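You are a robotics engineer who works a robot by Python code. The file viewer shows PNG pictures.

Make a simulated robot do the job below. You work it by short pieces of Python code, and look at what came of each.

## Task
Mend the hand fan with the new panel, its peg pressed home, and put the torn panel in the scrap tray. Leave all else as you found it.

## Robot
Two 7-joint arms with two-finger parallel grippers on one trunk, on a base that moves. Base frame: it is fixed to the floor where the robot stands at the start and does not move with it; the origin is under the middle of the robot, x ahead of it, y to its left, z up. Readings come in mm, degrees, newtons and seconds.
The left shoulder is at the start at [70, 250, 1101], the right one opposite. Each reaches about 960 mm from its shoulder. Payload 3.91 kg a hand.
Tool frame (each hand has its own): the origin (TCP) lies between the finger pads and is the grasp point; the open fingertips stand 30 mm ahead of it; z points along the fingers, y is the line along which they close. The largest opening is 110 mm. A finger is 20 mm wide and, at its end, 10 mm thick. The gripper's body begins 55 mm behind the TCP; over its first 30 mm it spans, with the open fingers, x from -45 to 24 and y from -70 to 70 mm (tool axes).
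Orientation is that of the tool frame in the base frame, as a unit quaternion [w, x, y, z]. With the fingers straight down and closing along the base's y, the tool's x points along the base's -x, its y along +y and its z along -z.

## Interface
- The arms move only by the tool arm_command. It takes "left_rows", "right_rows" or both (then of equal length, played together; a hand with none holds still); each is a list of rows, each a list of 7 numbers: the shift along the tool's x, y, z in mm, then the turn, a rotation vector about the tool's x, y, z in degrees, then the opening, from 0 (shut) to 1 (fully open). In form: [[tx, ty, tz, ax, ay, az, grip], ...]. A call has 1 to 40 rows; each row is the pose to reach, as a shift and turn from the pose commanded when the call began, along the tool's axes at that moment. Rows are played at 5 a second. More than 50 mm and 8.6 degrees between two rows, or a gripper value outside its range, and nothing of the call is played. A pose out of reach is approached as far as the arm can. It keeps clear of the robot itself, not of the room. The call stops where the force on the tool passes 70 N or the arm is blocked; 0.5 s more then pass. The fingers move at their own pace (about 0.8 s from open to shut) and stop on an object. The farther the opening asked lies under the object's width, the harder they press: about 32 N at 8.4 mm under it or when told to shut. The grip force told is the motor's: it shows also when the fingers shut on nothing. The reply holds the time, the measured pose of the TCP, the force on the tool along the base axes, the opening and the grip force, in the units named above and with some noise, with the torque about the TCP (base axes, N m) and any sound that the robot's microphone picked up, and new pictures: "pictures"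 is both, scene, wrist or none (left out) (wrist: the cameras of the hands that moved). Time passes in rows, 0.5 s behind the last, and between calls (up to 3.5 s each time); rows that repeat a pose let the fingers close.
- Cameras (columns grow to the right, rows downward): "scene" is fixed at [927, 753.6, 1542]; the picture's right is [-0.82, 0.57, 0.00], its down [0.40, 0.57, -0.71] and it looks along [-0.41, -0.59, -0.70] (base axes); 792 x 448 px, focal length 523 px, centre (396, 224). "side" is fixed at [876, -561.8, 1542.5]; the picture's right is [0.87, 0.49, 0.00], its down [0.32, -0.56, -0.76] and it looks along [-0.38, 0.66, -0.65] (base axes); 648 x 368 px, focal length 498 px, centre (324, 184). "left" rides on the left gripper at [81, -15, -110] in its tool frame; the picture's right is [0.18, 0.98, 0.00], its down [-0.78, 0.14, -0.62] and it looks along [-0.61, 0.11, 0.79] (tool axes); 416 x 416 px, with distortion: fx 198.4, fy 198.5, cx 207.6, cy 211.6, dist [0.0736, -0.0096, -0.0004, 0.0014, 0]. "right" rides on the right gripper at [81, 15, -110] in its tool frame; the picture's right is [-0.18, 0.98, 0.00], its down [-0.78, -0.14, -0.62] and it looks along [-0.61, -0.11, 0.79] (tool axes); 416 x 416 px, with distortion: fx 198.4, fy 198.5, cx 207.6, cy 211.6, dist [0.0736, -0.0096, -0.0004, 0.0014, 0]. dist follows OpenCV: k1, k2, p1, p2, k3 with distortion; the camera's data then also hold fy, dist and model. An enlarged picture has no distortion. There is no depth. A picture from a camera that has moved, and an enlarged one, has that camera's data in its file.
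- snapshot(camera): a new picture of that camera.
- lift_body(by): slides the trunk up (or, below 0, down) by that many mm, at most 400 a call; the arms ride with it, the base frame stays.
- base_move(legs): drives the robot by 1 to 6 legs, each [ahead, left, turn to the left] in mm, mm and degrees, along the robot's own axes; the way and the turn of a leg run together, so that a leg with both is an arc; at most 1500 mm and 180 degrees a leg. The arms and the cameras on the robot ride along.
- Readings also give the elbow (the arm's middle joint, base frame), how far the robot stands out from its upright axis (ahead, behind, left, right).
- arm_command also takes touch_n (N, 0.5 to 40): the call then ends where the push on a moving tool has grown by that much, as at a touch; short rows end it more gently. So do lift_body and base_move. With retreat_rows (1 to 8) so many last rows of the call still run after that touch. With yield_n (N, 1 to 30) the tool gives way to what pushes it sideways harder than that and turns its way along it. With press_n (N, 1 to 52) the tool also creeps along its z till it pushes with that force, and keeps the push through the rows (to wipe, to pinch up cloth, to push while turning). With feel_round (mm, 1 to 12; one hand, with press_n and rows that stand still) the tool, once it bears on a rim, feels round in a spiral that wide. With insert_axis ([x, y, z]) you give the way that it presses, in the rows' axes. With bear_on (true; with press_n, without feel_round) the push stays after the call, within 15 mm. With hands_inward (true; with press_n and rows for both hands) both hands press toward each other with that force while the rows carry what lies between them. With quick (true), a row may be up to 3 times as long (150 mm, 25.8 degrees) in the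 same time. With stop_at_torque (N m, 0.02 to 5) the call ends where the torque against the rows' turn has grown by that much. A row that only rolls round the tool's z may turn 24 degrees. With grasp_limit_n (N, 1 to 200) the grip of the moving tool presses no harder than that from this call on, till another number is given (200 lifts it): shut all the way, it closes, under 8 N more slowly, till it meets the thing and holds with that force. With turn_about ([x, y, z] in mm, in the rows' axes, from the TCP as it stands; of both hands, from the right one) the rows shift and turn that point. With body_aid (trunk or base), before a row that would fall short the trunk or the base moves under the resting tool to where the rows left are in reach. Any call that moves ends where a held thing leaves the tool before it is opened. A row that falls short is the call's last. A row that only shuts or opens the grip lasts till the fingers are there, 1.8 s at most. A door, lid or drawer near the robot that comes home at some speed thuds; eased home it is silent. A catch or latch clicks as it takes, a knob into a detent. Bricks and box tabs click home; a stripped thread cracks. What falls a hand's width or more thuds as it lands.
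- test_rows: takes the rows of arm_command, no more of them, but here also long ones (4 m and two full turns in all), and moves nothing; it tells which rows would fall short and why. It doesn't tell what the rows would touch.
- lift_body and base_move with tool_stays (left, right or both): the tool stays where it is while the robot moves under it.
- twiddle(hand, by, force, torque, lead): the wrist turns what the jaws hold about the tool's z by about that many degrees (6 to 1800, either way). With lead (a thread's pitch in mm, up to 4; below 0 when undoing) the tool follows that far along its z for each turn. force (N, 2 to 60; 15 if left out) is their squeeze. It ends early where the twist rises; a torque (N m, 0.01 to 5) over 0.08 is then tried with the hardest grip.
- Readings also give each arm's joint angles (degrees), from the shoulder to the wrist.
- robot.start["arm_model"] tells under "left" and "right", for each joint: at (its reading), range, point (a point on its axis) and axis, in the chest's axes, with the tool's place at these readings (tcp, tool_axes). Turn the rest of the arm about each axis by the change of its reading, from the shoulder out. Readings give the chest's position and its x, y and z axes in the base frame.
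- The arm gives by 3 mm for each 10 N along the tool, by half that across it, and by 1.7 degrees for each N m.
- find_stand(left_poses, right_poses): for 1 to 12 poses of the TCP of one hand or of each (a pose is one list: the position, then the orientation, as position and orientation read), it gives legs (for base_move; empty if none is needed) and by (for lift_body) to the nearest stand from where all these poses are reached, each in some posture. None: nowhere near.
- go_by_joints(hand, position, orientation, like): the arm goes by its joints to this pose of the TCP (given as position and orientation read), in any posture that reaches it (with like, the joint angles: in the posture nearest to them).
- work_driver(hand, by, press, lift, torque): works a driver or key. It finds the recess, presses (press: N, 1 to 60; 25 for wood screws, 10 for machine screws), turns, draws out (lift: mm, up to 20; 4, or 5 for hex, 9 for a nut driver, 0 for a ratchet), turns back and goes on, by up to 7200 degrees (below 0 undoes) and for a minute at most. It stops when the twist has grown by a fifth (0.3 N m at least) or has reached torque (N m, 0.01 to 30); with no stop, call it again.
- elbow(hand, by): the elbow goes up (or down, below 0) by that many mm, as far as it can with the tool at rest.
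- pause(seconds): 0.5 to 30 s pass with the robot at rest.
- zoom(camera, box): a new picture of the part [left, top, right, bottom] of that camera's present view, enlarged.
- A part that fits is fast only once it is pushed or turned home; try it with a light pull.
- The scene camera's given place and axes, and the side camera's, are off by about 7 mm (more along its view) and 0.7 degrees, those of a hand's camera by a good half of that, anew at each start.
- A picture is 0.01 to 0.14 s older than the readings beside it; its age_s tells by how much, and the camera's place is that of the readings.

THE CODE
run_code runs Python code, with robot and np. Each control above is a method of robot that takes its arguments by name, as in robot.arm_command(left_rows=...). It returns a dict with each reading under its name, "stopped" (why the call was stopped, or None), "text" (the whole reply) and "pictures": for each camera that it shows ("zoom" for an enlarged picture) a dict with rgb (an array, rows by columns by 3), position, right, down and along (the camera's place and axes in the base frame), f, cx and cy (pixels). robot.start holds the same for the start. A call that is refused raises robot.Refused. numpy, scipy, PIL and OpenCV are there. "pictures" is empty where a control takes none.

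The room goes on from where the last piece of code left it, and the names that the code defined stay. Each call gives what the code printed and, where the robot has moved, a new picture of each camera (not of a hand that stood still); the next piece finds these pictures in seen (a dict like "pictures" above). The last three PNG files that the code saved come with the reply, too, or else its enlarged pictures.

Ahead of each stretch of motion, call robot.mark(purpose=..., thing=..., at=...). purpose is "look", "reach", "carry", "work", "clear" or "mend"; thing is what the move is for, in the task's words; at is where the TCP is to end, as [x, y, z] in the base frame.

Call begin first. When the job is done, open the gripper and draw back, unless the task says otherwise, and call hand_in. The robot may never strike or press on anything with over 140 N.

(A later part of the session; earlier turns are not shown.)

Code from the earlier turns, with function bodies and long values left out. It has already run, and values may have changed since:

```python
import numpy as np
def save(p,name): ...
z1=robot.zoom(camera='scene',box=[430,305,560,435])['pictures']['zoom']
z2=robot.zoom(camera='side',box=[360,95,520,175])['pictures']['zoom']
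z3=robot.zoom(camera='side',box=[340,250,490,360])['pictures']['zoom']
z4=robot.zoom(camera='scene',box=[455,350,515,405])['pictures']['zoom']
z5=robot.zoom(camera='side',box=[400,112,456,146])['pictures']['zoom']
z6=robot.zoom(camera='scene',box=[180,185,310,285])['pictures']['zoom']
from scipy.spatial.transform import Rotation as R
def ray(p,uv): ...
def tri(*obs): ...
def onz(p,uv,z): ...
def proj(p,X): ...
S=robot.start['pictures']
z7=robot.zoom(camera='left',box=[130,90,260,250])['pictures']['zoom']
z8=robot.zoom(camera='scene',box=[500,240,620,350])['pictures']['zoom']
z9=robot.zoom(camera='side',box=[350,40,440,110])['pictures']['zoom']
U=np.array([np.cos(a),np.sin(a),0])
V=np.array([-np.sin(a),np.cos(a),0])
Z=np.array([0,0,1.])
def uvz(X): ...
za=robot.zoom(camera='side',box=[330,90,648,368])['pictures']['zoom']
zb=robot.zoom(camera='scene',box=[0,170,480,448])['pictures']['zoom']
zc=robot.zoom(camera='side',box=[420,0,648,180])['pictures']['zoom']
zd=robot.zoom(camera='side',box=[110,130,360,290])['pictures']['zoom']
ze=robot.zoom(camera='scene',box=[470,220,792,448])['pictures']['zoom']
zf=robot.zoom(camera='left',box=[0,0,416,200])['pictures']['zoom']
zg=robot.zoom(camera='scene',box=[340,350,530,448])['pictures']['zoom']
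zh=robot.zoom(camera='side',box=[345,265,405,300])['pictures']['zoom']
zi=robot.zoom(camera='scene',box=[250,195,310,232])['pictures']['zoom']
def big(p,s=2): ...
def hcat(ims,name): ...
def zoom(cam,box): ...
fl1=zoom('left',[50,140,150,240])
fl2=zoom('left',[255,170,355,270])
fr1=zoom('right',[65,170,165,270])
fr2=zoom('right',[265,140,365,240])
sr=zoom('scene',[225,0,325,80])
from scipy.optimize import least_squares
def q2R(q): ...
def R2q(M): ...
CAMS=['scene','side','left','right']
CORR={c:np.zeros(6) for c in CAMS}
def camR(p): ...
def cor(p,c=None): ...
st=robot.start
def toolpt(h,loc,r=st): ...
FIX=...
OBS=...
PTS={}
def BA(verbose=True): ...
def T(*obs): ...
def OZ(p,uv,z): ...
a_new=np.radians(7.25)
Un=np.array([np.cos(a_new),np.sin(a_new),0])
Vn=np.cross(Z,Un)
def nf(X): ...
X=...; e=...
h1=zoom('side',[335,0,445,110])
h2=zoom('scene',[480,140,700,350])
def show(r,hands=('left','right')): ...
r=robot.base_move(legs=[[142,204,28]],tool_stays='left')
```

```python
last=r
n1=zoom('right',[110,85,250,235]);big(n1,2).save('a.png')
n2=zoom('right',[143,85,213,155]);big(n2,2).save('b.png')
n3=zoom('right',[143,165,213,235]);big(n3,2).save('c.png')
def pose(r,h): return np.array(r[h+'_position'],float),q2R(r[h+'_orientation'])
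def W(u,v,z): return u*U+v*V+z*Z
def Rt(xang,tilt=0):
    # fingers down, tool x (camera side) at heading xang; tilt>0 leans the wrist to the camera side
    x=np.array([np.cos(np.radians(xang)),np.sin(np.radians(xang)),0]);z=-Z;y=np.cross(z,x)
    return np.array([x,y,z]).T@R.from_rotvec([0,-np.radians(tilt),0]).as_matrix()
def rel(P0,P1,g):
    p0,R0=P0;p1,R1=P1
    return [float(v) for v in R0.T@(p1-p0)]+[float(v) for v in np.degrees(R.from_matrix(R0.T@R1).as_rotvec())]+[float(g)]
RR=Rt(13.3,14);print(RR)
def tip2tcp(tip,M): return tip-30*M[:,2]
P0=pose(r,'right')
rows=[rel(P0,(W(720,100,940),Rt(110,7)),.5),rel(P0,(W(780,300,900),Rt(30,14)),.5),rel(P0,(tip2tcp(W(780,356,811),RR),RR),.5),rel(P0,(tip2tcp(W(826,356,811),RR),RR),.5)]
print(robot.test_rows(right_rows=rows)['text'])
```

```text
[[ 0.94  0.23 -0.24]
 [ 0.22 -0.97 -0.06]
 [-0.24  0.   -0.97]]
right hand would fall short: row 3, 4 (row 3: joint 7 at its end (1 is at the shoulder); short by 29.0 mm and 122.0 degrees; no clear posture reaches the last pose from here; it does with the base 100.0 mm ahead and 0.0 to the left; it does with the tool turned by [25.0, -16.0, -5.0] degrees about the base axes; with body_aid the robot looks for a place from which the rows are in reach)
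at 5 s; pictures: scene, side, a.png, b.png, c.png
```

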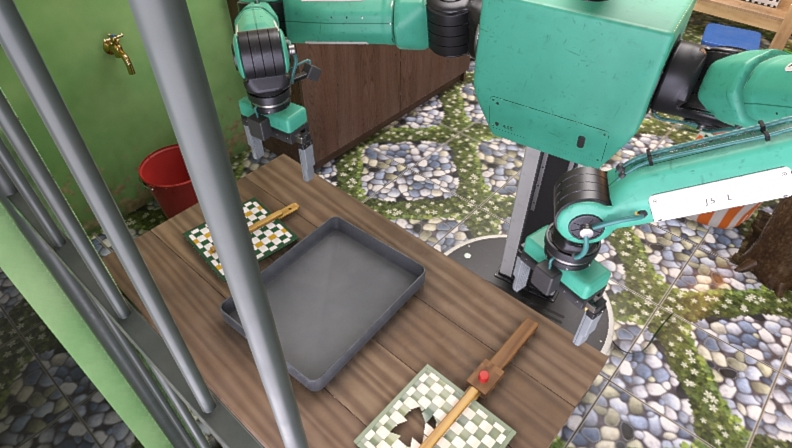

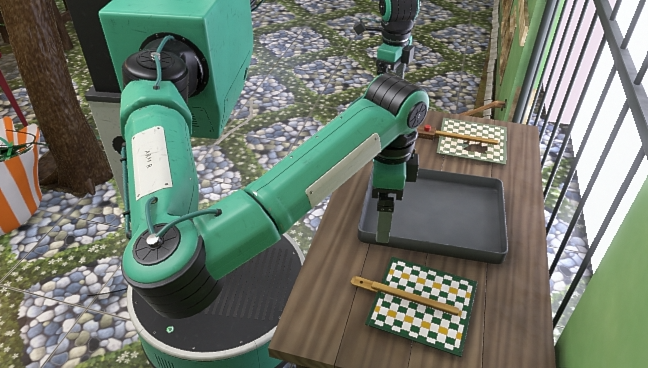

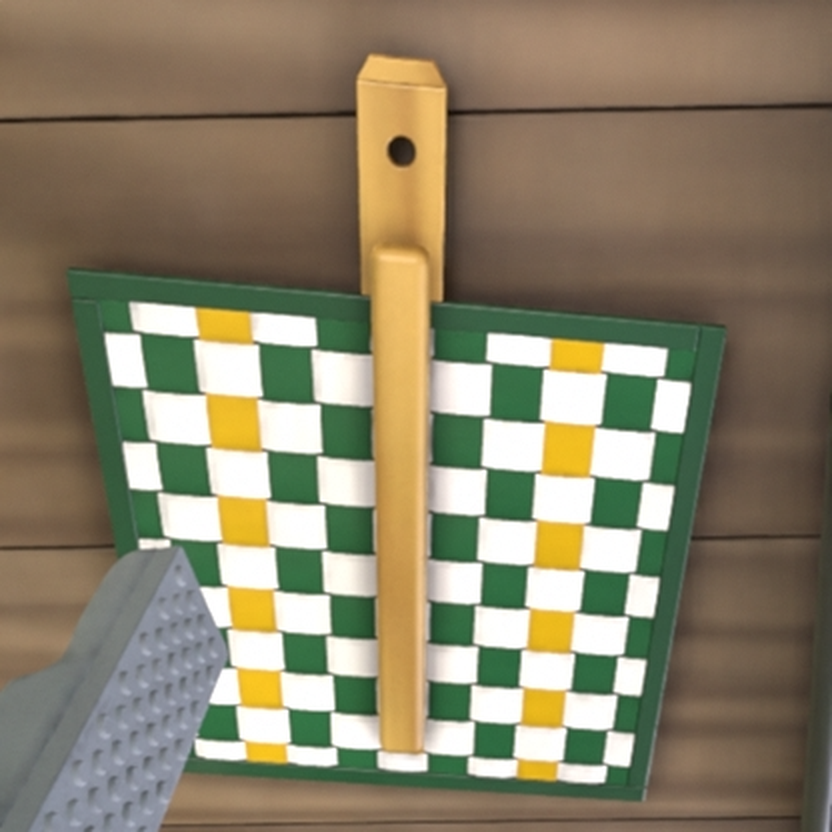

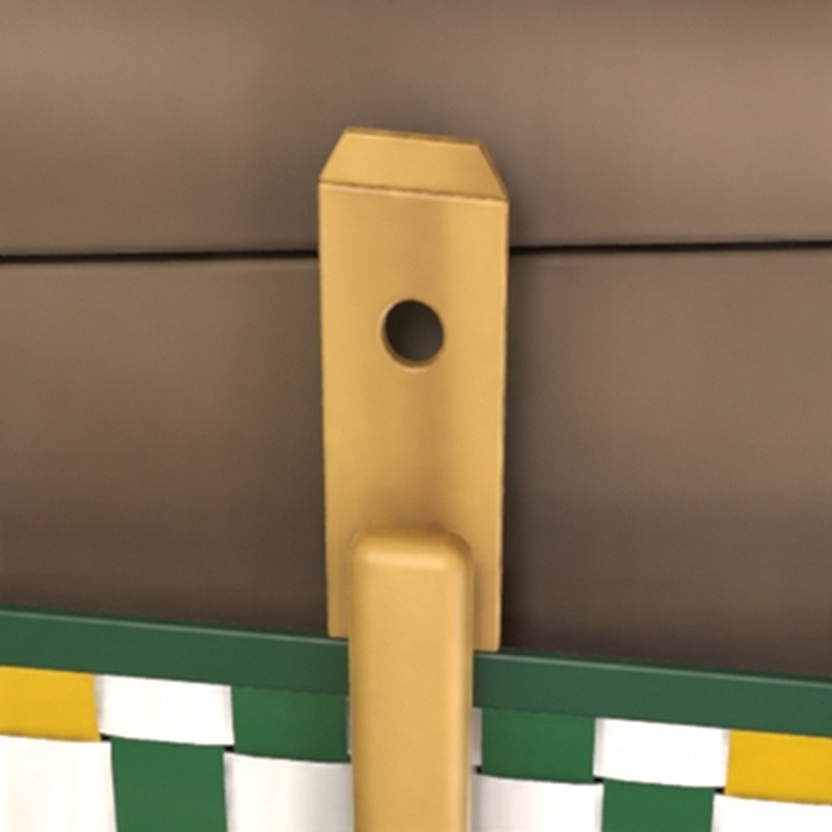

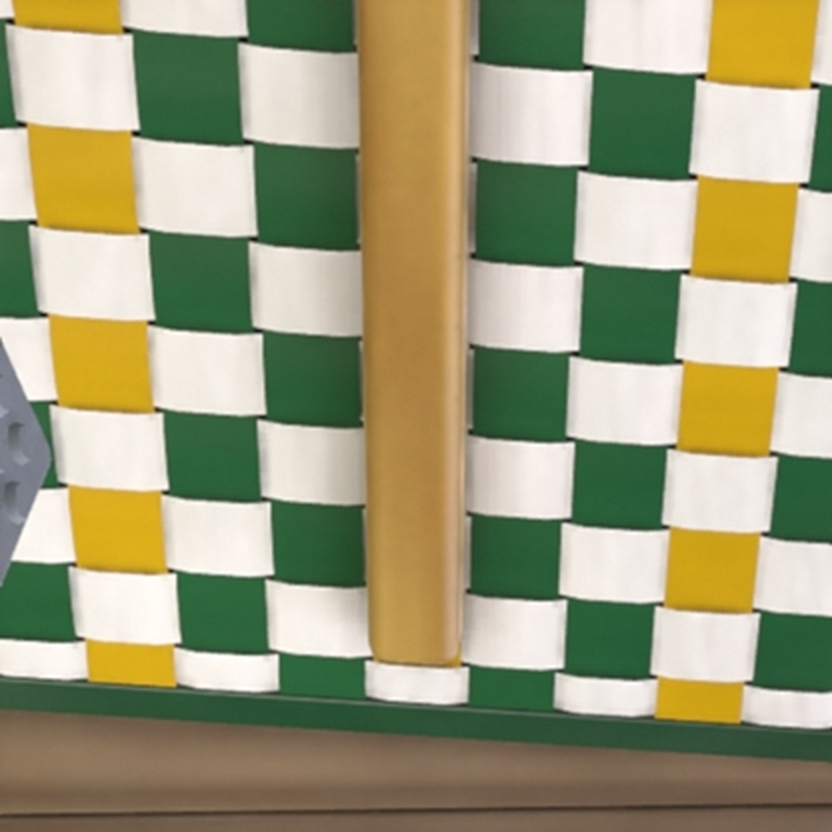

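```python
def hv(x,y): return (x/2,y/2)
OBS['hole'].append((n2,hv(412,334),1.5))
OBS['n--'].append((n1,hv(67,269),1));OBS['n-+'].append((n1,hv(726,326),1))
OBS['n++']=[(n1,hv(645,800),1),(z3,(533,104),1.5)]
OBS['tc-']=[(zi,(554,101),2.5),(zh,(86,205),3),(n2,hv(319,183),1.5)]
OBS['tc+']=[(zi,(618,157),2.5),(zh,(126,118),2.5),(n2,hv(509,201),1.5)]
FIX=[(p,X,uv,s) for p,X,uv,s in FIX]
BA()
AM=robot.start['arm_model']
def fk(h,q,cp,ca):
    m=AM[h];pts=[np.array(p,float) for p in m['point']]+[np.array(m['tcp'],float)];ax=[np.array(a_,float) for a_ in m['axis']];M=np.array(m['tool_axes']).T
    for i in range(7):
        Q=R.from_rotvec(ax[i]/np.linalg.norm(ax[i])*np.radians(q[i]-m['at'][i])).as_matrix()
        for j in range(i+1,8): pts[j]=pts[i]+Q@(pts[j]-pts[i])
        for j in range(i+1,7): ax[j]=Q@ax[j]
        M=Q@M
    C=np.array(ca).T
    return [np.array(cp)+C@p for p in pts],C@M
for h in ('left','right'):
    pts,M=fk(h,r[h+'_joint angles'],r['chest position'],r['chest axes']);print(h,uvz(pts[1]),pts[-1],r[h+'_position'])
for leg in [(60,25,4),(55,45,5),(50,50,8),(60,50,6)]:
    h0=np.radians(22.3);hm=h0+np.radians(leg[2])/2;h1=h0+np.radians(leg[2])
    rot=lambda t:np.array([[np.cos(t),-np.sin(t),0],[np.sin(t),np.cos(t),0],[0,0,1]])
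    c=np.array(r['chest position'])+rot(hm)@[leg[0],leg[1],0]
    sR=c+rot(h1)@[67,-250,0];sL=c+rot(h1)@[67,250,0]
    L=c+rot(h1-h0)@(np.array(r['left_position'])-r['chest position']);Rh=c+rot(h1-h0)@(np.array(r['right_position'])-r['chest position'])
    print(leg,uvz(c),uvz(sR),np.linalg.norm(W(879,356,1024)-sR),np.linalg.norm(W(775,-182,1024)-sR),np.linalg.norm(W(690,356,1036)-sL),uvz(L),Rh)
```

```text
scene [ 3.5   4.32 -9.19 -0.08 -0.14  0.1 ]
side [ 4.62 -1.43 -0.65 -0.07  0.26  0.06]
left [ 3.72  0.61  2.91 -0.18  0.12 -0.12]
right [-0.79  2.95  2.5   0.34  0.27 -0.01]
peg [589.53 505.39 827.27] [689.98 356.21 827.27] sd [0.75 0.68 1.02]
s-- [562.54 481.51 814.3 ] [658.22 339.19 814.3 ] sd [0.66 0.59 0.89]
s-+ [554.79 515.77 814.58] [658.56 374.31 814.58] sd [0.67 0.64 0.93]
s+- [613.03 492.9  815.06] [709.98 338.66 815.06] sd [0.72 0.66 0.97]
s++ [604.93 527.81 814.92] [710.12 374.49 814.92] sd [0.72 0.64 0.98]
t-- [641.77 433.74 807.45] [724.34 274.46 807.45] sd [0.83 0.73 1.1 ]
t-+ [604.04 593.33 808.28] [724.33 438.46 808.28] sd [0.83 0.76 1.16]
t+- [801.64 472.72 811.29] [888.89 275.63 811.29] sd [1.29 0.99 1.69]
hole [656.34 -16.39 809.6 ] [ 634.96 -166.94  809.6 ] sd [0.7  0.86 1.03]
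n-- [700.24 -93.5  808.81] [ 659.95 -252.08  808.81] sd [0.82 1.21 1.21]
n-+ [679.93  69.01 808.73] [677.57 -89.26 808.73] sd [0.77 0.85 1.13]
n+- [863.83 -71.83 810.17] [ 824.14 -268.63  810.17] sd [1.02 1.33 1.66]
T-- [ 577.07 -210.33  797.42] [ 513.2  -337.45  797.42] sd [1.72 1.89 2.58]
T-+ [390.69 587.27 797.99] [515.31 481.64 797.99] sd [0.9  0.93 1.58]
strip [-515.17  416.49    1.58] [-405.54  523.83    1.58] sd [12.49  5.22 13.25]
n++ [841.73  89.74 809.83] [ 839.8  -106.31  809.83] sd [1.47 1.5  2.26]
tc- [643.86 -28.12 808.87] [ 620.12 -175.49  808.87] sd [0.75 0.89 1.16]
tc+ [641.4   -8.26 809.44] [ 622.3  -155.59  809.44] sd [0.71 0.83 1.07]
('fix', 'left', array([-0.19, -3.  ]))
('fix', 'left', array([1.28, 1.94]))
('fix', 'left', array([ 0.33, -1.9 ]))
('fix', 'left', array([-1.36,  4.51]))
('fix', 'right', array([ 1.06, -1.13]))
('fix', 'right', array([2.37, 4.25]))
('fix', 'right', array([-1.42, -0.92]))
('fix', 'right', array([-1.8 ,  3.35]))
('fix', 'scene', array([ 2.61, -0.85]))
('t+-', 'scene', array([ 1.5 , -0.75]))
('t+-', 'side', array([1.96, 0.71]))
('T--', 'side', array([-2.4 ,  0.19]))
('strip', 'side', array([1.14, 1.45]))
('strip', 'scene', array([ 1.07, -1.39]))
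('n++', 'side', array([-1.47,  1.37]))
('tc-', 'scene', array([-1.46,  1.52]))
('tc-', 'side', array([ 2.71, -3.04]))
('tc+', 'side', array([ 0.95, -1.6 ]))
left [ 147.59  411.18 1101.85] [475.8  507.46 932.61] [477.7, 509.7, 929.3]
right [ 226.    -82.65 1101.3 ] [665.78  24.35 983.6 ] [668.0, 26.6, 981.3]
(60, 25, 4) [ 174.81  190.06 1101.3 ] [ 296.33  -38.46 1101.3 ] 707.8710964411681 505.67276718395135 518.6969608001605 [618.96 453.75 929.3 ] [721.51 115.32 981.3 ]
(55, 45, 5) [ 165.6   209.13 1101.3 ] [ 291.1   -17.23 1101.3 ] 700.6502119978531 516.9983011959247 535.7699295249259 [605.09 480.53 929.3 ] [709.99 142.17 981.3 ]
(50, 50, 8) [ 158.15  214.04 1101.3 ] [ 295.32   -5.45 1101.3 ] 690.87516723245 516.9532490829075 557.1557535470816 [582.83 508.07 929.3 ] [706.  176.6 981.3]
(60, 50, 6) [ 168.97  215.45 1101.3 ] [ 298.4    -8.69 1101.3 ] 689.9816209379677 512.9950128270777 538.2456885272941 [603.65 494.48 929.3 ] [713.46 159.53 981.3 ]
at 5 s; pictures: none, as the robot has not moved
```

```python
robot.mark(purpose='reach',thing='hand fan',at=[720,120,981])
r=robot.base_move(legs=[[60,30,4]]);last=r
print(r['text']);show(r)
```

```text
time: 6.6
left_position: [497.3, 588.1, 930.2]
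left_orientation: [-0.001, -0.04, 0.999, 0.0]
left_contact_force: [0.5, -0.4, 0.7]
left_moment: [0.0, 0.01, 0.03]
left_opening: 110.0
left_grasp_force: 0.1
left_joint angles: [-54.6, 146.6, 50.4, 117.7, 109.8, -62.1, 47.3]
left_elbow: [237.8, 796.4, 1288.8]
right_position: [719.3, 118.2, 981.7]
right_orientation: [-0.001, -0.227, 0.974, 0.001]
right_contact_force: [-0.6, 0.6, 0.4]
right_moment: [-0.01, 0.01, -0.02]
right_opening: 110.1
right_grasp_force: 0.0
right_joint angles: [78.7, 68.7, -64.8, 117.2, -86.9, 104.9, -131.9]
right_elbow: [599.4, -220.5, 1079.2]
trunk travel left (down, up): [-536.0, 404.0]
robot x, y, heading: [121.3, 230.6, 26.3]
stands out: [548.0, 290.0, 540.0, 697.0]
chest position: [123.8, 230.5, 1100.8]
chest axes: [[0.8968, 0.4423, -0.0029], [-0.4423, 0.8968, 0.001], [0.0031, 0.0004, 1.0]]
t 6.6 stopped: None
left uvz [619.25 457.92 930.2 ] q [-0.001, -0.04, 0.999, 0.0] F [ 0.39 -0.5   0.7 ] M [0.0, 0.01, 0.03] open 110.0 grip 0.1
   j [-54.6, 146.6, 50.4, 117.7, 109.8, -62.1, 47.3] elbow [ 414.63  720.33 1288.8 ]
right uvz [727.2  -50.45 981.7 ] q [-0.001, -0.227, 0.974, 0.001] F [-0.45  0.72  0.4 ] M [-0.01, 0.01, -0.02] open 110.1 grip 0.0
   j [78.7, 68.7, -64.8, 117.2, -86.9, 104.9, -131.9] elbow [ 532.6  -352.48 1079.2 ]
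at 7 s; pictures: scene, right, left, side
```

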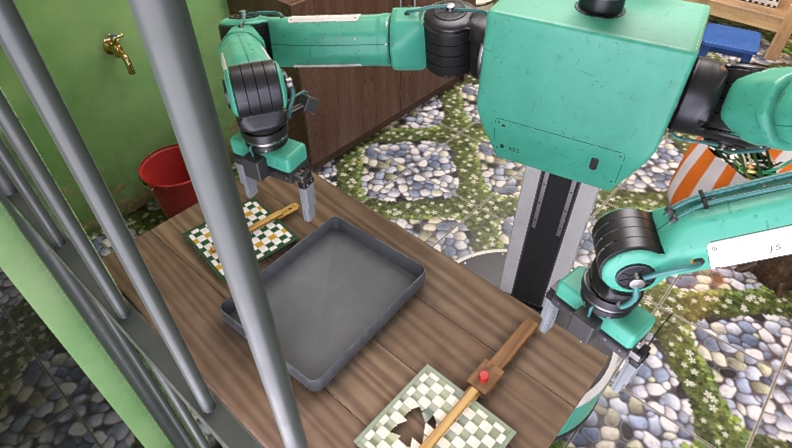

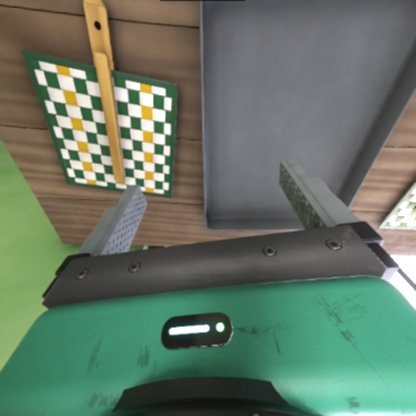

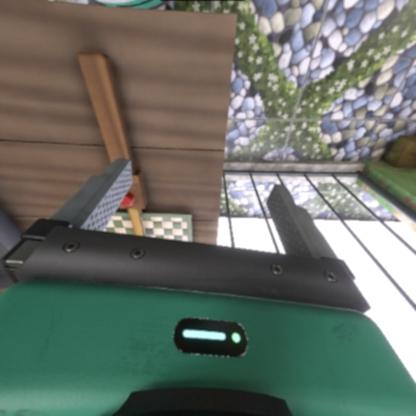

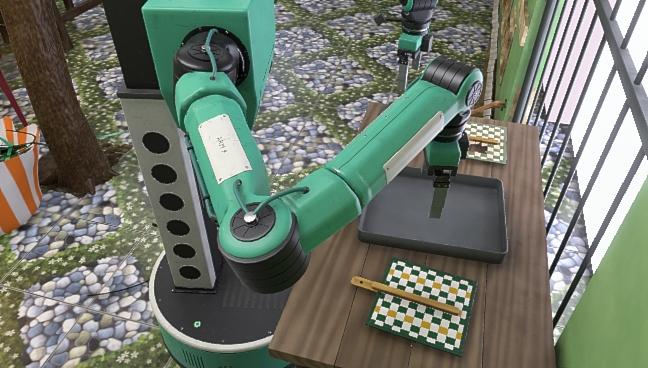

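```python
from scipy.interpolate import PchipInterpolator
CMD={h:pose(r,h) for h in('left','right')}
def torows(P0,poses,gs):
    rows=[];prev=np.zeros(3)
    for P,g in zip(poses,gs):
        row=rel(P0,P,g);rv=np.array(row[3:6]);n=np.linalg.norm(rv)
        if n>90:
            alt=rv*(1-360/n)
            if np.linalg.norm(alt-prev)<np.linalg.norm(rv-prev): rv=alt
        row[3:6]=[float(v) for v in rv];prev=rv;rows.append(row)
    return rows
def steps(rows):
    A=np.vstack([np.zeros(7),rows]);d=np.diff(A,axis=0);return np.linalg.norm(d[:,:3],axis=1).max(),np.linalg.norm(d[:,3:6],axis=1).max()
def prof(n,ramp=3):
    v=np.array([min(1,(i+1)/(ramp+1),(n-i)/(ramp+1)) for i in range(n)]);return np.cumsum(v)/v.sum()
def bez(P,t):
    P=[np.array(p,float) for p in P]
    while len(P)>1: P=[(1-t)*a_+t*b_ for a_,b_ in zip(P[:-1],P[1:])]
    return P[0]
def slerp(A,B,t): return A@R.from_rotvec(R.from_matrix(A.T@B).as_rotvec()*t).as_matrix()
def play(L=None,Rr=None,test=False,**kw):
    global last
    args={}
    if L: args['left_rows']=torows(CMD['left'],*L)
    if Rr: args['right_rows']=torows(CMD['right'],*Rr)
    if test:
        for k in args: print(k,len(args[k]),steps(args[k]))
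        print(robot.test_rows(**args)['text']);return
    r=robot.arm_command(**args,**kw);last=r
    for h,X in(('left',L),('right',Rr)):
        if X:
            print(h,'err',uvz(pose(r,h)[0]-X[0][-1][0]),np.degrees(R.from_matrix(X[0][-1][1].T@pose(r,h)[1]).as_rotvec()))
            CMD[h]=X[0][-1] if (r['stopped'] is None and np.linalg.norm(pose(r,h)[0]-X[0][-1][0])<1.5) else pose(r,h)
    show(r);print([l for l in r['text'].split('\n') if not l.startswith(('left_','right_','time','trunk','robot x','stands','chest'))])
    return r
RL=Rt(193.3,0)
n=29;s=prof(n,3)
p0,M0=CMD['right'];x0=np.degrees(np.arctan2(M0[1,0],M0[0,0]))%360;print(x0)
pR=tip2tcp(W(780,356.5,832),RR)
sm=lambda t:t*t*(3-2*t)
Rp=[(bez([p0,W(740,130,975),pR+W(0,-30,70),pR],t),Rt(x0+(13.3-x0)*t,14*sm(np.clip((t-.45)/.55,0,1)))) for t in s]
Rg=[1+(0.33-1)*min(1,t*1.5) for t in s]
p0,M0=CMD['left'];pL=W(690,356.3,873)
sl=np.concatenate([np.zeros(n-14),prof(14,4)])
Lp=[(bez([p0,pL+W(-10,15,45),pL],t),slerp(M0,RL,t)) for t in sl]
Lg=[1+(0.36-1)*min(1,t*1.3) for t in sl]
play((Lp,Lg),(Rp,Rg),test=True)
play((Lp+[(W(690,356.3,846),RL)]*2,Lg+[.36]*2),(Rp+[(tip2tcp(W(780,356.5,811),RR),RR),(tip2tcp(W(826,356.5,811),RR),RR)],Rg+[.33]*2),test=True)
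m1=zoom('right',[10,0,220,210]);big(m1,2).save('a.png')
m2=zoom('left',[90,130,220,260]);big(m2,2).save('b.png')
```

```text
206.2383920301453
left_rows 29 (np.float64(17.26024778687073), np.float64(0.8714951253639811))
right_rows 29 (np.float64(21.159517364809414), np.float64(7.658342410391364))
left hand would fall short: row 19, 20, 21, 22, 23, 24, 25, 26, 27, 28, 29 (row 19: joint 1, 2 at its end (1 is at the shoulder); short by 3.0 mm and 0.0 degrees; another posture of the arm reaches the last pose; with body_aid the robot looks for a place from which the rows are in reach)
left_rows 31 (np.float64(27.000000000000004), np.float64(0.8714951253639811))
right_rows 31 (np.float64(45.99999999999994), np.float64(7.658342410391364))
left hand would fall short: row 19, 20, 21, 22, 23, 24, 25, 26, 27, 28, 29, 30, 31 (row 19: joint 1, 2 at its end (1 is at the shoulder); short by 3.0 mm and 0.0 degrees; another posture of the arm reaches the last pose; with body_aid the robot looks for a place from which the rows are in reach)
at 7 s; pictures: scene, side, a.png, b.png
```

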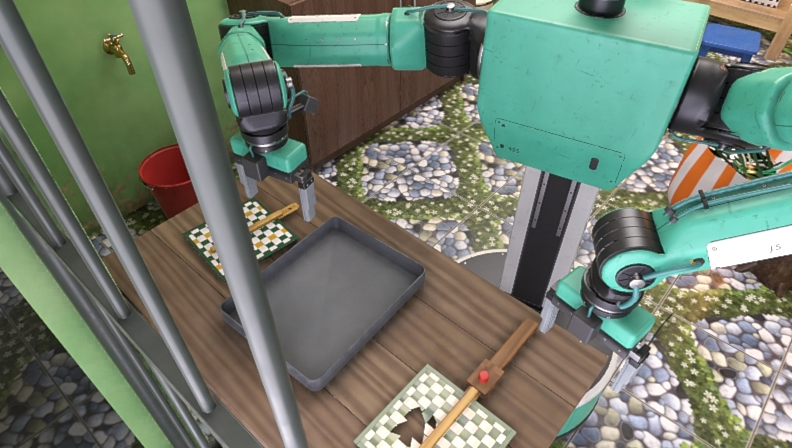

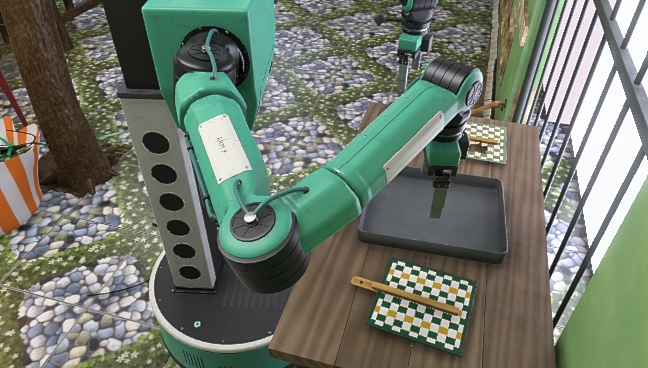

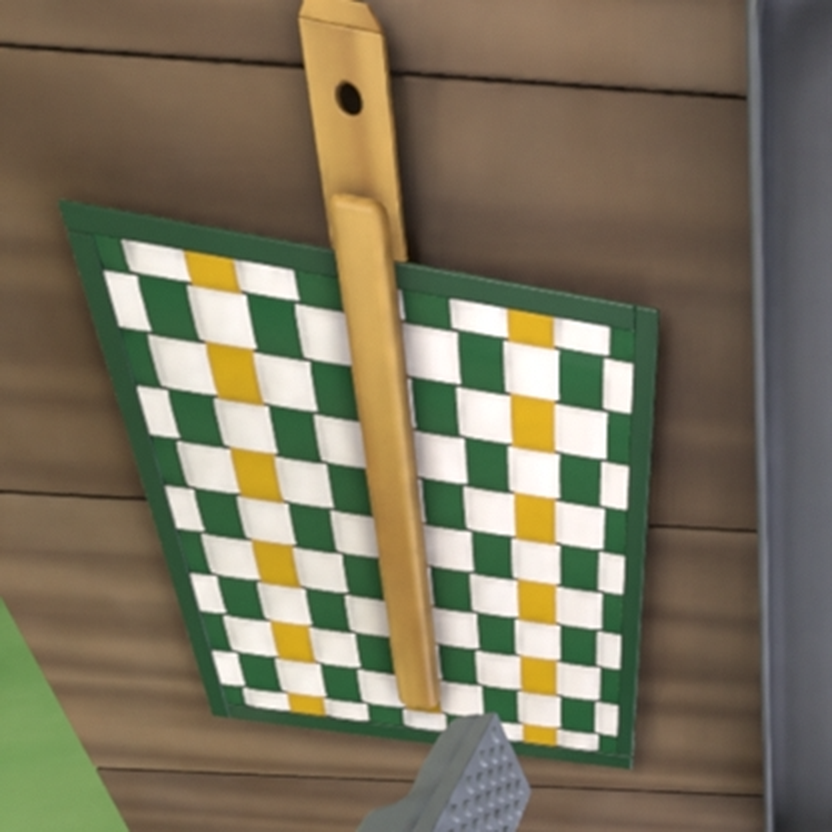

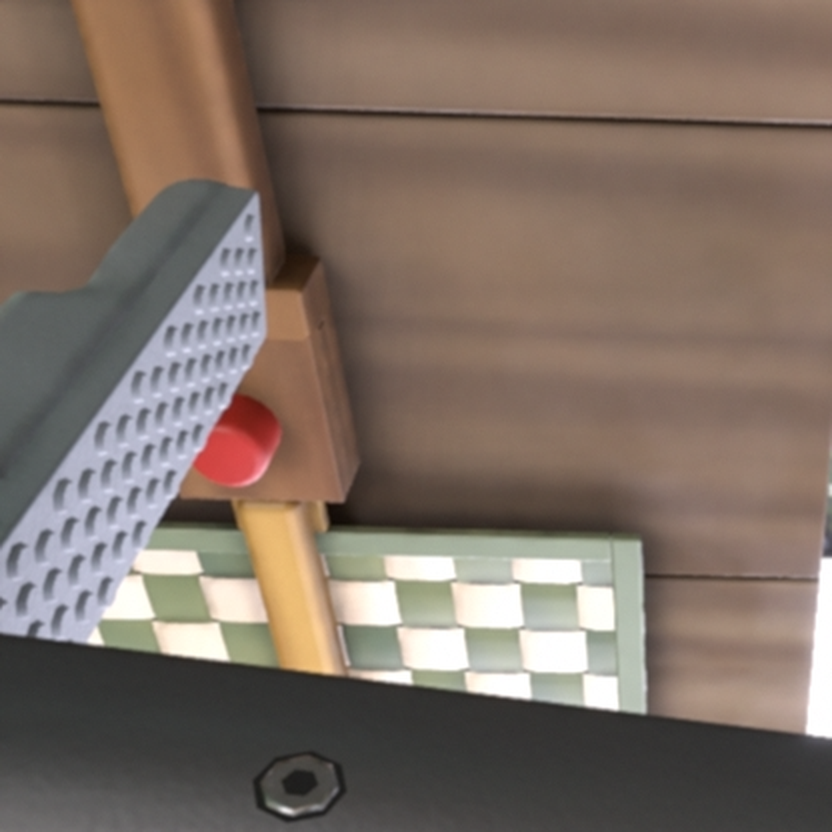

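```python
cp,ca=last['chest position'],last['chest axes']
def ik(h,P,ez,q0):
    def f(q):
        pts,M=fk(h,q,cp,ca)
        return np.concatenate([pts[-1]-P[0],200*R.from_matrix(M.T@P[1]).as_rotvec(),[0.2*(pts[3][2]-ez)]])
    lo,hi=np.array(AM[h]['range']).T
    s=least_squares(f,np.clip(q0,lo+1,hi-1),bounds=(lo,hi));return s.x,s.cost
qc=np.array(last['left_joint angles'])
for P in [(W(665,385,935),RL),(W(690,356,846),RL)]:
  for ez in (1250,1150,1050,980):
    q,c=ik('left',P,ez,[100,30,-100,100,100,-70,50]);print(ez,q,round(c,3),uvz(fk('left',q,cp,ca)[0][3]))
q,c=ik('left',(W(665,385,935),RL),1120,[100,30,-100,100,100,-70,50])
for t in np.linspace(0,1,11):
    pts,M=fk('left',qc+(q-qc)*t,cp,ca);print(round(t,1),uvz(pts[-1]),uvz(pts[3]),uvz(M[:,2]))
OBS['hole'].append((m1,hv(349,98),1));OBS['n--'].append((m1,hv(58,200),1));OBS['n-+'].append((m1,hv(659,310),1));OBS['n++'].append((m1,hv(633,768),1));OBS['n+-'].append((m1,hv(213,714),1))
OBS['s-+'].append((m2,hv(302,292),1.5));OBS['s++'].append((m2,hv(345,503),1.5));OBS['s+-'].append((m2,hv(182,497),1.5));OBS['t-+'].append((m2,hv(641,540),1.5))
BA()
```

```text
1250 [ 115.06   25.12 -116.82  107.57  108.1   -69.29   60.8 ] 0.0 [ 478.49  679.73 1250.  ]
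1150 [ 98.12  29.61 -96.16 107.57  96.1  -85.79  64.41] 0.0 [ 487.61  709.31 1150.  ]
1050 [  80.98   28.51  -75.51  107.57   85.39 -101.93   64.62] 0.0 [ 491.68  703.76 1050.  ]
980 [  69.43   24.39  -61.28  107.56   76.88 -113.76   62.68] 0.0 [491.47 678.5  980.  ]
1250 [ 114.06   12.74 -130.63  101.07  111.06  -53.56   59.73] 0.0 [ 521.7   607.32 1250.  ]
1150 [  98.39   21.58 -110.16  101.06   94.68  -71.8    64.39] 0.0 [ 519.91  664.78 1150.  ]
1050 [ 82.05  24.26 -89.87 101.06  82.28 -88.24  63.95] 0.0 [ 509.84  679.44 1050.  ]
980 [ 70.38  22.88 -75.44 101.05  73.36 -99.58  61.5 ] 0.0 [498.64 668.28 980.  ]
0.0 [615.75 457.14 932.4 ] [ 415.56  720.16 1289.68] [ 0.  0. -1.]
0.1 [614.03 595.79 979.81] [ 314.9   766.26 1314.82] [ 0.08  0.09 -0.99]
0.2 [ 576.28  701.97 1004.19] [ 218.36  801.04 1298.43] [ 0.12  0.1  -0.99]
0.3 [532.71 764.72 992.92] [ 144.81  825.82 1245.75] [ 0.15  0.03 -0.99]
0.4 [510.45 780.83 954.47] [ 108.66  841.7  1170.12] [ 0.18 -0.11 -0.98]
0.5 [521.07 753.61 910.13] [ 116.59  848.98 1090.07] [ 0.19 -0.26 -0.95]
0.6 [557.72 691.6  880.62] [ 165.98  846.93 1025.04] [ 0.16 -0.39 -0.91]
0.7 [602.27 607.67 875.28] [245.67 833.93 990.98] [ 0.09 -0.46 -0.89]
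0.8 [637.43 517.78 889.71] [338.52 807.95 996.78] [ 0.01 -0.42 -0.91]
0.9 [656.45 438.8  912.3 ] [ 425.41  767.27 1042.58] [-0.04 -0.26 -0.96]
1.0 [665. 385. 935.] [ 489.34  711.17 1120.  ] [-0. -0. -1.]
scene [  1.16   4.9  -10.89  -0.06  -0.01   0.04]
side [ 4.06  0.77 -2.43  0.01  0.27  0.12]
left [ 4.09  0.99  2.49 -0.04 -0.01 -0.04]
right [-0.48  3.84  2.55  0.6   0.22 -0.44]
peg [589.72 505.69 826.62] [690.24 356.46 826.62] sd [0.75 0.68 0.98]
s-- [562.61 481.59 813.64] [658.31 339.25 813.64] sd [0.67 0.62 0.86]
s-+ [555.03 516.31 813.92] [658.92 374.78 813.92] sd [0.63 0.61 0.89]
s+- [613.23 493.39 814.17] [710.28 339.08 814.17] sd [0.69 0.64 0.86]
s++ [605.24 528.26 814.27] [710.53 374.86 814.27] sd [0.69 0.62 0.88]
t-- [641.99 433.56 806.66] [724.51 274.24 806.66] sd [0.85 0.74 1.06]
t-+ [604.33 594.03 807.61] [724.77 439.07 807.61] sd [0.76 0.73 1.01]
t+- [802.34 472.84 810.29] [889.59 275.59 810.29] sd [1.32 0.99 1.62]
hole [656.27 -17.27 808.5 ] [ 634.69 -167.78  808.5 ] sd [0.72 0.73 0.78]
n-- [700.64 -94.56 808.03] [ 660.1  -253.2   808.03] sd [0.86 0.97 0.95]
n-+ [679.68  68.59 807.4 ] [677.23 -89.61 807.4 ] sd [0.75 0.74 0.96]
n+- [863.93 -72.83 808.16] [ 824.   -269.62  808.16] sd [1.13 1.13 1.36]
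T-- [ 576.33 -210.32  795.46] [ 512.48 -337.27  795.46] sd [1.85 1.96 3.01]
T-+ [390.3  587.85 797.51] [515.07 482.3  797.51] sd [0.87 0.91 1.58]
strip [-519.08  418.45    0.78] [-408.89  526.64    0.78] sd [12.04  5.06 12.92]
n++ [842.07  90.56 806.99] [ 840.32 -105.59  806.99] sd [1.31 1.02 1.71]
tc- [643.93 -29.24 807.82] [ 619.94 -176.59  807.82] sd [0.79 0.69 0.89]
tc+ [641.4   -9.24 808.4 ] [ 622.07 -156.54  808.4 ] sd [0.7  0.66 0.82]
('fix', 'left', array([ 0.67, -1.74]))
('fix', 'left', array([2.24, 2.87]))
('fix', 'left', array([-0.56, -1.92]))
('fix', 'left', array([-1.83,  4.47]))
('fix', 'right', array([ 1.16, -4.12]))
('fix', 'right', array([1.81, 1.8 ]))
('fix', 'right', array([-1.92,  4.71]))
('fix', 'scene', array([ 3.01, -0.73]))
('fix', 'side', array([-1.59, -0.08]))
('fix', 'side', array([-1.53, -0.48]))
('s-+', 'scene', array([0.15, 2.28]))
('s-+', 'left', array([-2. , -0.9]))
('s+-', 'left', array([2.78, 0.15]))
('s+-', 'left', array([-1.58, -0.  ]))
('t-+', 'left', array([ 1.77, -0.06]))
('t-+', 'left', array([-1.54, -0.37]))
('t+-', 'scene', array([ 1.58, -0.78]))
('t+-', 'side', array([2.17, 0.75]))
('hole', 'right', array([ 1.61, -1.6 ]))
('n+-', 'right', array([-0.44,  1.76]))
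('T--', 'side', array([-2.08, -0.35]))
('T--', 'right', array([-0.01,  1.77]))
('n++', 'side', array([-1.25,  1.11]))
('tc-', 'scene', array([-2.91,  0.94]))
('tc-', 'side', array([ 2.94, -1.99]))
('tc-', 'right', array([-0.19, -1.88]))
at 7 s; pictures: none, as the robot has not moved
```

```python
pm=W(668,375,930)
q,c=ik('left',(pm,RL),1140,[100,30,-100,100,100,-70,50])
robot.mark(purpose='reach',thing='peg',at=[float(v) for v in pm])
try:
    r=robot.go_by_joints(hand='left',position=[float(v) for v in pm],orientation=R2q(RL),like=[float(v) for v in q]);last=r
    print(r['text']);show(r)
except robot.Refused as e: print('refused',e)
```

```text
refused it found no way there; nothing moved
at 7 s; pictures: scene, side
```

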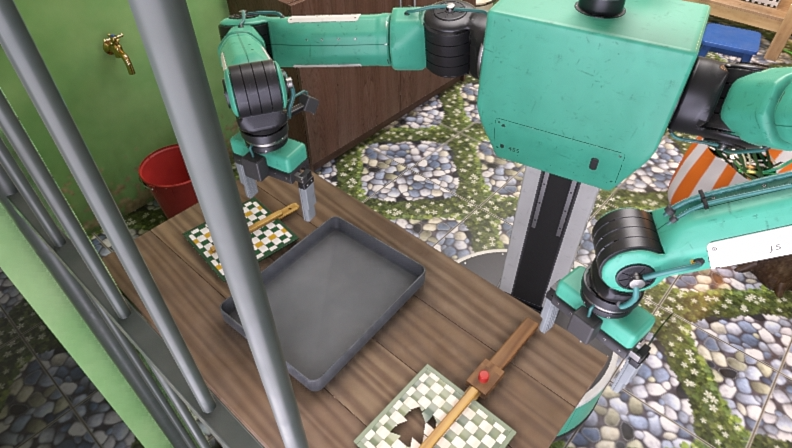

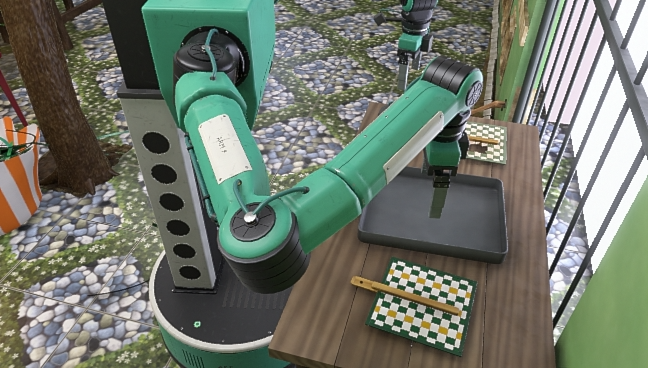

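```python
from scipy.optimize import minimize
ts=np.linspace(0,1,15)
def evalq(q):
    F=[fk('left',qc+(q-qc)*t,cp,ca) for t in ts];P=np.array([f[0][-1] for f in F])
    d=P[-1]-P[0];tt=np.clip((P-P[0])@d/(d@d+1e-9),0,1);dev=np.linalg.norm(P-(P[0]+tt[:,None]*d),axis=1).max()
    sink=min(P[0,2],P[-1,2])-P[:,2].min()
    ang=sum(R.from_matrix(F[i][1].T@F[i+1][1]).magnitude() for i in range(len(F)-1))+R.from_matrix(F[-1][1].T@RL).magnitude()
    L=np.linalg.norm(np.diff(P,axis=0),axis=1).sum()+np.linalg.norm(P[-1]-pL)
    return L,np.degrees(ang),dev,sink,P,F
def cost(q):
    L,ang,dev,sink,P,F=evalq(q)
    return L+2*ang+10*max(0,dev-175)+10*max(0,sink-30)+10*max(0,q[1]-62)+10*max(0,65-q[0])+10*max(0,905-P[:,2].min())
best=None
for P in [(W(540,650,940),RL),(W(470,600,940),RL)]:
    q0,c=ik('left',P,1100,[90,50,-90,110,90,-90,50])
    s=minimize(cost,q0,method='Nelder-Mead',bounds=[(a_+8,b_-8) for a_,b_ in AM['left']['range']],options=dict(maxfev=900))
    L,ang,dev,sink,PP,F=evalq(s.x);print(s.x,round(s.fun),round(L),round(ang),round(dev),round(sink),uvz(PP[-1]),uvz(F[-1][1][:,2]),uvz(F[-1][1][:,0]))
    if best is None or s.fun<best.fun: best=s
print(np.array([uvz(p) for p in evalq(best.x)[4]]))
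```

```text
[  65.     62.    -44.17  136.     97.02 -106.99   57.24] 990 816 87 171 0 [498.75 541.25 997.52] [ 0.1  -0.09 -0.99] [-1.   0.  -0.1]
code17:17: OptimizeWarning: Initial guess is not within the specified bounds
  s=minimize(cost,q0,method='Nelder-Mead',bounds=[(a_+8,b_-8) for a_,b_ in AM['left']['range']],options=dict(maxfev=900))
[  65.     64.57  -47.47  129.08   94.11 -101.5    45.79] 1033 831 88 175 0 [537.41 570.48 987.47] [ 0.12 -0.13 -0.98] [-0.99  0.04 -0.13]
[[ 615.75  457.14  932.4 ]
 [ 608.56  527.79  963.15]
 [ 589.95  588.21  990.05]
 [ 563.86  636.88 1009.66]
 [ 534.81  673.1  1020.32]
 [ 507.12  696.83 1022.18]
 [ 484.26  708.64 1016.86]
 [ 468.43  709.52 1006.97]
 [ 460.41  700.81  995.51]
 [ 459.62  684.05  985.28]
 [ 464.52  660.96  978.44]
 [ 472.94  633.34  976.27]
 [ 482.64  603.01  979.11]
 [ 491.7   571.75  986.51]
 [ 498.75  541.25  997.52]]
at 7 s; pictures: none, as the robot has not moved
```

```python
qbest=best.x
p0,M0=CMD['left']
for c1,c2 in [((400,780,960),(330,680,940)),((330,680,960),(420,800,930)),((400,800,1000),(330,680,1000)),((300,650,940),(300,650,940)),((450,680,940),(450,680,940)),((400,800,880),(330,680,900))]:
    Lq=[(bez([p0,W(*c1),W(*c2),pm],t),slerp(M0,RL,t)) for t in np.linspace(0,1,30)[1:]]
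    print(c1,c2);play((Lq,[.4]*29),None,test=True)
```

```text
(400, 780, 960) (330, 680, 940)
left_rows 29 (np.float64(45.54261837116584), np.float64(0.3005155604703407))
left hand would fall short: row 28, 29 (row 28: joint 1, 2 at its end (1 is at the shoulder); short by 13.0 mm and 0.0 degrees; another posture of the arm reaches the last pose; with body_aid the robot looks for a place from which the rows are in reach)
(330, 680, 960) (420, 800, 930)
left_rows 29 (np.float64(48.95371998035608), np.float64(0.3005155604703407))
left hand would fall short: row 28, 29 (row 28: joint 1, 2 at its end (1 is at the shoulder); short by 8.0 mm and 0.0 degrees; another posture of the arm reaches the last pose; with body_aid the robot looks for a place from which the rows are in reach)
(400, 800, 1000) (330, 680, 1000)
left_rows 29 (np.float64(46.109904748036776), np.float64(0.3005155604703407))
left hand would fall short: row 28, 29 (row 28: joint 1, 2 at its end (1 is at the shoulder); short by 12.0 mm and 0.0 degrees; another posture of the arm reaches the last pose; with body_aid the robot looks for a place from which the rows are in reach)
(300, 650, 940) (300, 650, 940)
left_rows 29 (np.float64(45.89994928319417), np.float64(0.3005155604703407))
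left hand would fall short: row 8, 9, 10, 11, 12, 13, 14, 15, 16, 17, 18, 19, 20, 28, 29 (row 8: joint 4 at its end (1 is at the shoulder); short by 8.0 mm and 0.0 degrees; another posture of the arm reaches the last pose; with body_aid the robot looks for a place from which the rows are in reach)
(450, 680, 940) (450, 680, 940)
left_rows 29 (np.float64(37.462533410052295), np.float64(0.3005155604703407))
left hand would fall short: row 28, 29 (row 28: joint 1, 2 at its end (1 is at the shoulder); short by 20.0 mm and 0.0 degrees; another posture of the arm reaches the last pose; with body_aid the robot looks for a place from which the rows are in reach)
(400, 800, 880) (330, 680, 900)
left_rows 29 (np.float64(45.67970855646264), np.float64(0.3005155604703407))
left hand would fall short: row 28, 29 (row 28: joint 1, 2 at its end (1 is at the shoulder); short by 15.0 mm and 0.0 degrees; another posture of the arm reaches the last pose; with body_aid the robot looks for a place from which the rows are in reach)
at 7 s; pictures: scene, side
```

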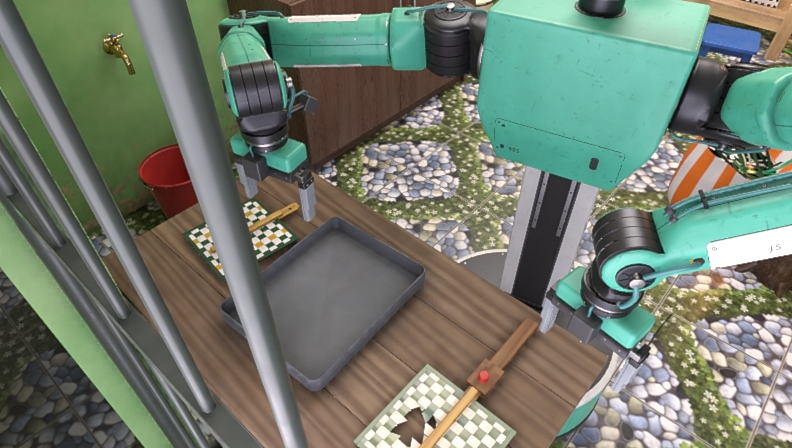

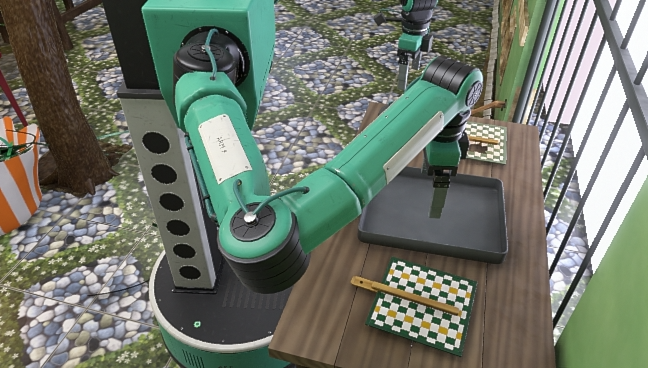

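```python
pts,M=fk('left',qbest,cp,ca)
u_,_,vt=np.linalg.svd(M);M=u_@vt
robot.mark(purpose='mend',thing='peg',at=[float(v) for v in pts[-1]])
try:
    r=robot.go_by_joints(hand='left',position=[float(v) for v in pts[-1]],orientation=R2q(M),like=[float(v) for v in qbest]);last=r
    print(r['text']);show(r)
    CMD['left']=(pts[-1],M);print(pose(r,'left')[0]-pts[-1],np.degrees(R.from_matrix(M.T@pose(r,'left')[1]).as_rotvec()))
    p0,M0=CMD['left']
    sl=np.concatenate([np.zeros(n-20),prof(20,4)])
    Lp=[(bez([p0,pL+W(-15,15,60),pL],t),slerp(M0,RL,t)) for t in sl]
    Lg=[1+(0.36-1)*min(1,t*1.3) for t in sl]
    play((Lp+[(W(690,356.3,846),RL)]*2,Lg+[.36]*2),(Rp+[(tip2tcp(W(780,356.5,811),RR),RR),(tip2tcp(W(826,356.5,811),RR),RR)],Rg+[.33]*2),test=True)
except robot.Refused as e: print('refused',e)
```

```text
time: 12.4
left_position: [361.7, 642.5, 996.9]
left_orientation: [0.053, -0.114, 0.991, -0.04]
left_contact_force: [-1.3, 0.6, -0.6]
left_moment: [0.02, -0.02, 0.01]
left_opening: 110.0
left_grasp_force: 0.0
left_joint angles: [64.7, 62.0, -43.5, 136.3, 97.2, -107.3, 57.7]
left_elbow: [89.1, 876.6, 1028.7]
right_position: [719.6, 118.7, 981.9]
right_orientation: [-0.001, -0.227, 0.974, 0.0]
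right_contact_force: [-0.2, 0.3, 0.2]
right_moment: [0.02, 0.0, 0.03]
right_opening: 110.1
right_grasp_force: 0.1
right_joint angles: [77.7, 68.4, -63.5, 117.1, -87.2, 105.3, -131.9]
right_elbow: [598.8, -221.3, 1073.9]
trunk travel left (down, up): [-536.0, 404.0]
robot x, y, heading: [121.3, 230.5, 26.2]
stands out: [544.0, 290.0, 677.0, 696.0]
chest position: [122.6, 230.4, 1100.8]
chest axes: [[0.8969, 0.4423, -0.003], [-0.4423, 0.8969, 0.0002], [0.0028, 0.0011, 1.0]]
t 12.4 stopped: None
left uvz [499.81 542.06 996.9 ] q [0.053, -0.114, 0.991, -0.04] F [-1.13  0.88 -0.6 ] M [0.02, -0.02, 0.01] open 110.0 grip 0.0
   j [64.7, 62.0, -43.5, 136.3, 97.2, -107.3, 57.7] elbow [ 288.37  832.59 1028.7 ]
right uvz [727.61 -50.03 981.9 ] q [-0.001, -0.227, 0.974, 0.0] F [-0.13  0.34  0.2 ] M [0.02, 0.0, 0.03] open 110.1 grip 0.1
   j [77.7, 68.4, -63.5, 117.1, -87.2, 105.3, -131.9] elbow [ 531.83 -353.12 1073.9 ]
[ 0.84  1.03 -0.62] [ 0.01  0.   -0.24]
left_rows 31 (np.float64(27.423206939149125), np.float64(0.4763704098897576))
right_rows 31 (np.float64(45.99999999999994), np.float64(7.658342410391364))
every row is in reach
at 12 s; pictures: scene, left, side
```

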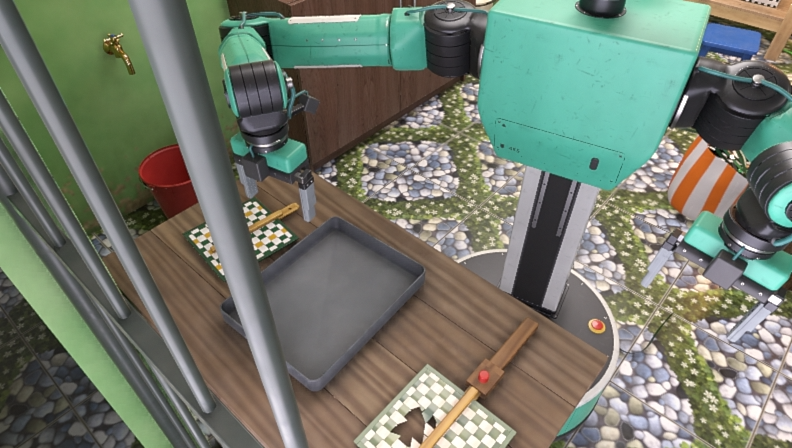

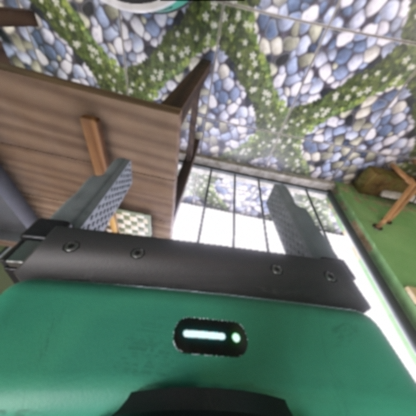

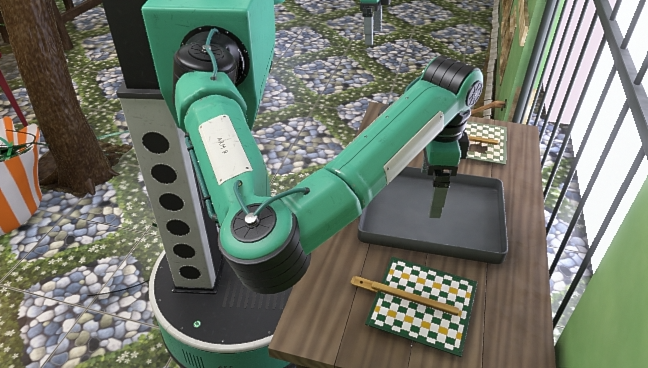

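```python
CMD['left']=pose(last,'left');p0,M0=CMD['left']
Lp=[(bez([p0,pL+W(-15,15,60),pL],t),slerp(M0,RL,t)) for t in sl]
robot.mark(purpose='reach',thing='torn panel and peg',at=[float(v) for v in pR])
r=play((Lp,Lg),(Rp,Rg))
```

```text
left err [-3.09 -0.79 -0.4 ] [-0.24  0.09  0.44]
right err [0.51 0.55 0.29] [-0.23 -0.02 -0.09]
t 19.2 stopped: None
left uvz [686.91 355.51 872.6 ] q [-0.001, -0.112, 0.994, 0.002] F [-0.07  0.12  0.4 ] M [0.01, -0.01, 0.02] open 41.2 grip 0.1
   j [75.9, 23.6, -78.3, 102.8, 78.4, -98.7, 63.7] elbow [ 504.58  674.82 1012.9 ]
right uvz [787.77 357.05 861.4 ] q [0.016, 0.986, 0.116, -0.121] F [ 0.71 -0.48 -0.5 ] M [0.01, 0.01, 0.0] open 35.9 grip 0.2
   j [79.6, 8.9, -80.6, 67.4, -89.5, 97.7, 71.4] elbow [ 687.41   14.65 1032.4 ]
["left joints allow a turn about the tool's z of: [170.0, -110.0]", "right joints allow a turn about the tool's z of: [100.0, -170.0]"]
at 19 s; pictures: scene, right, left, side
```

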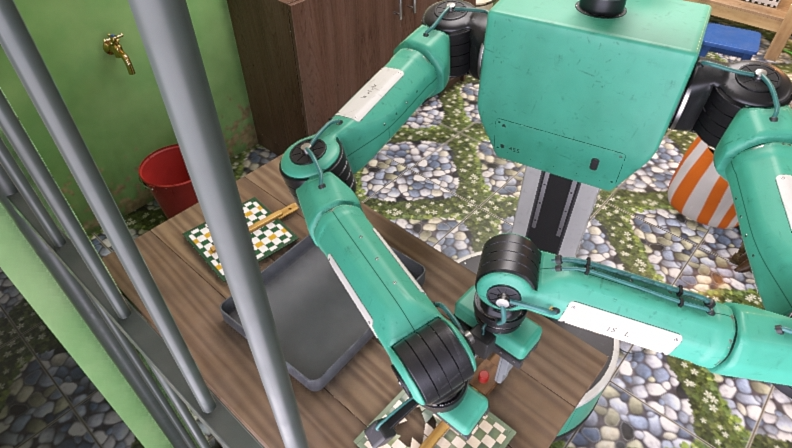

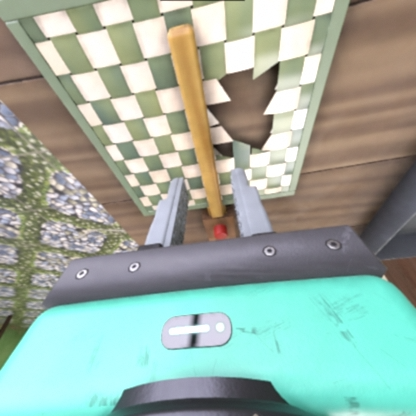

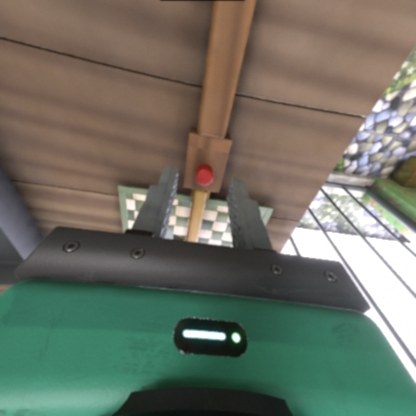

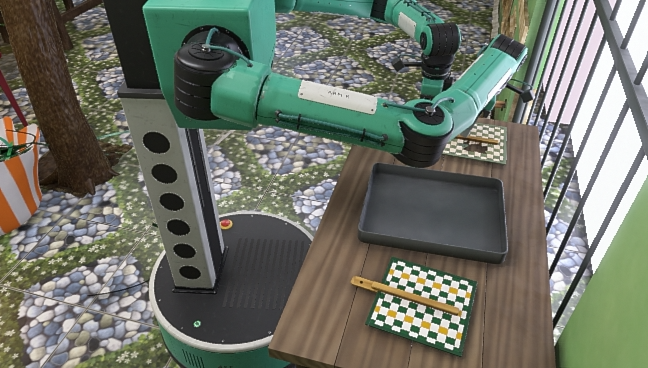

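```python
rh=last
l1=zoom('left',[155,115,255,215]);big(l1,2).save('a.png')
r1=zoom('right',[130,110,305,285]);big(r1,2).save('b.png')
r2=zoom('right',[140,10,230,100]);r3=zoom('right',[175,165,255,245]);s1=zoom('scene',[440,335,530,410]);hcat([big(r2,1),big(r3,1),big(s1,1)],'c.png')
print(robot.snapshot(camera='left')['text'])
```

```text
taken
at 19 s; pictures: a.png, b.png, c.png
```

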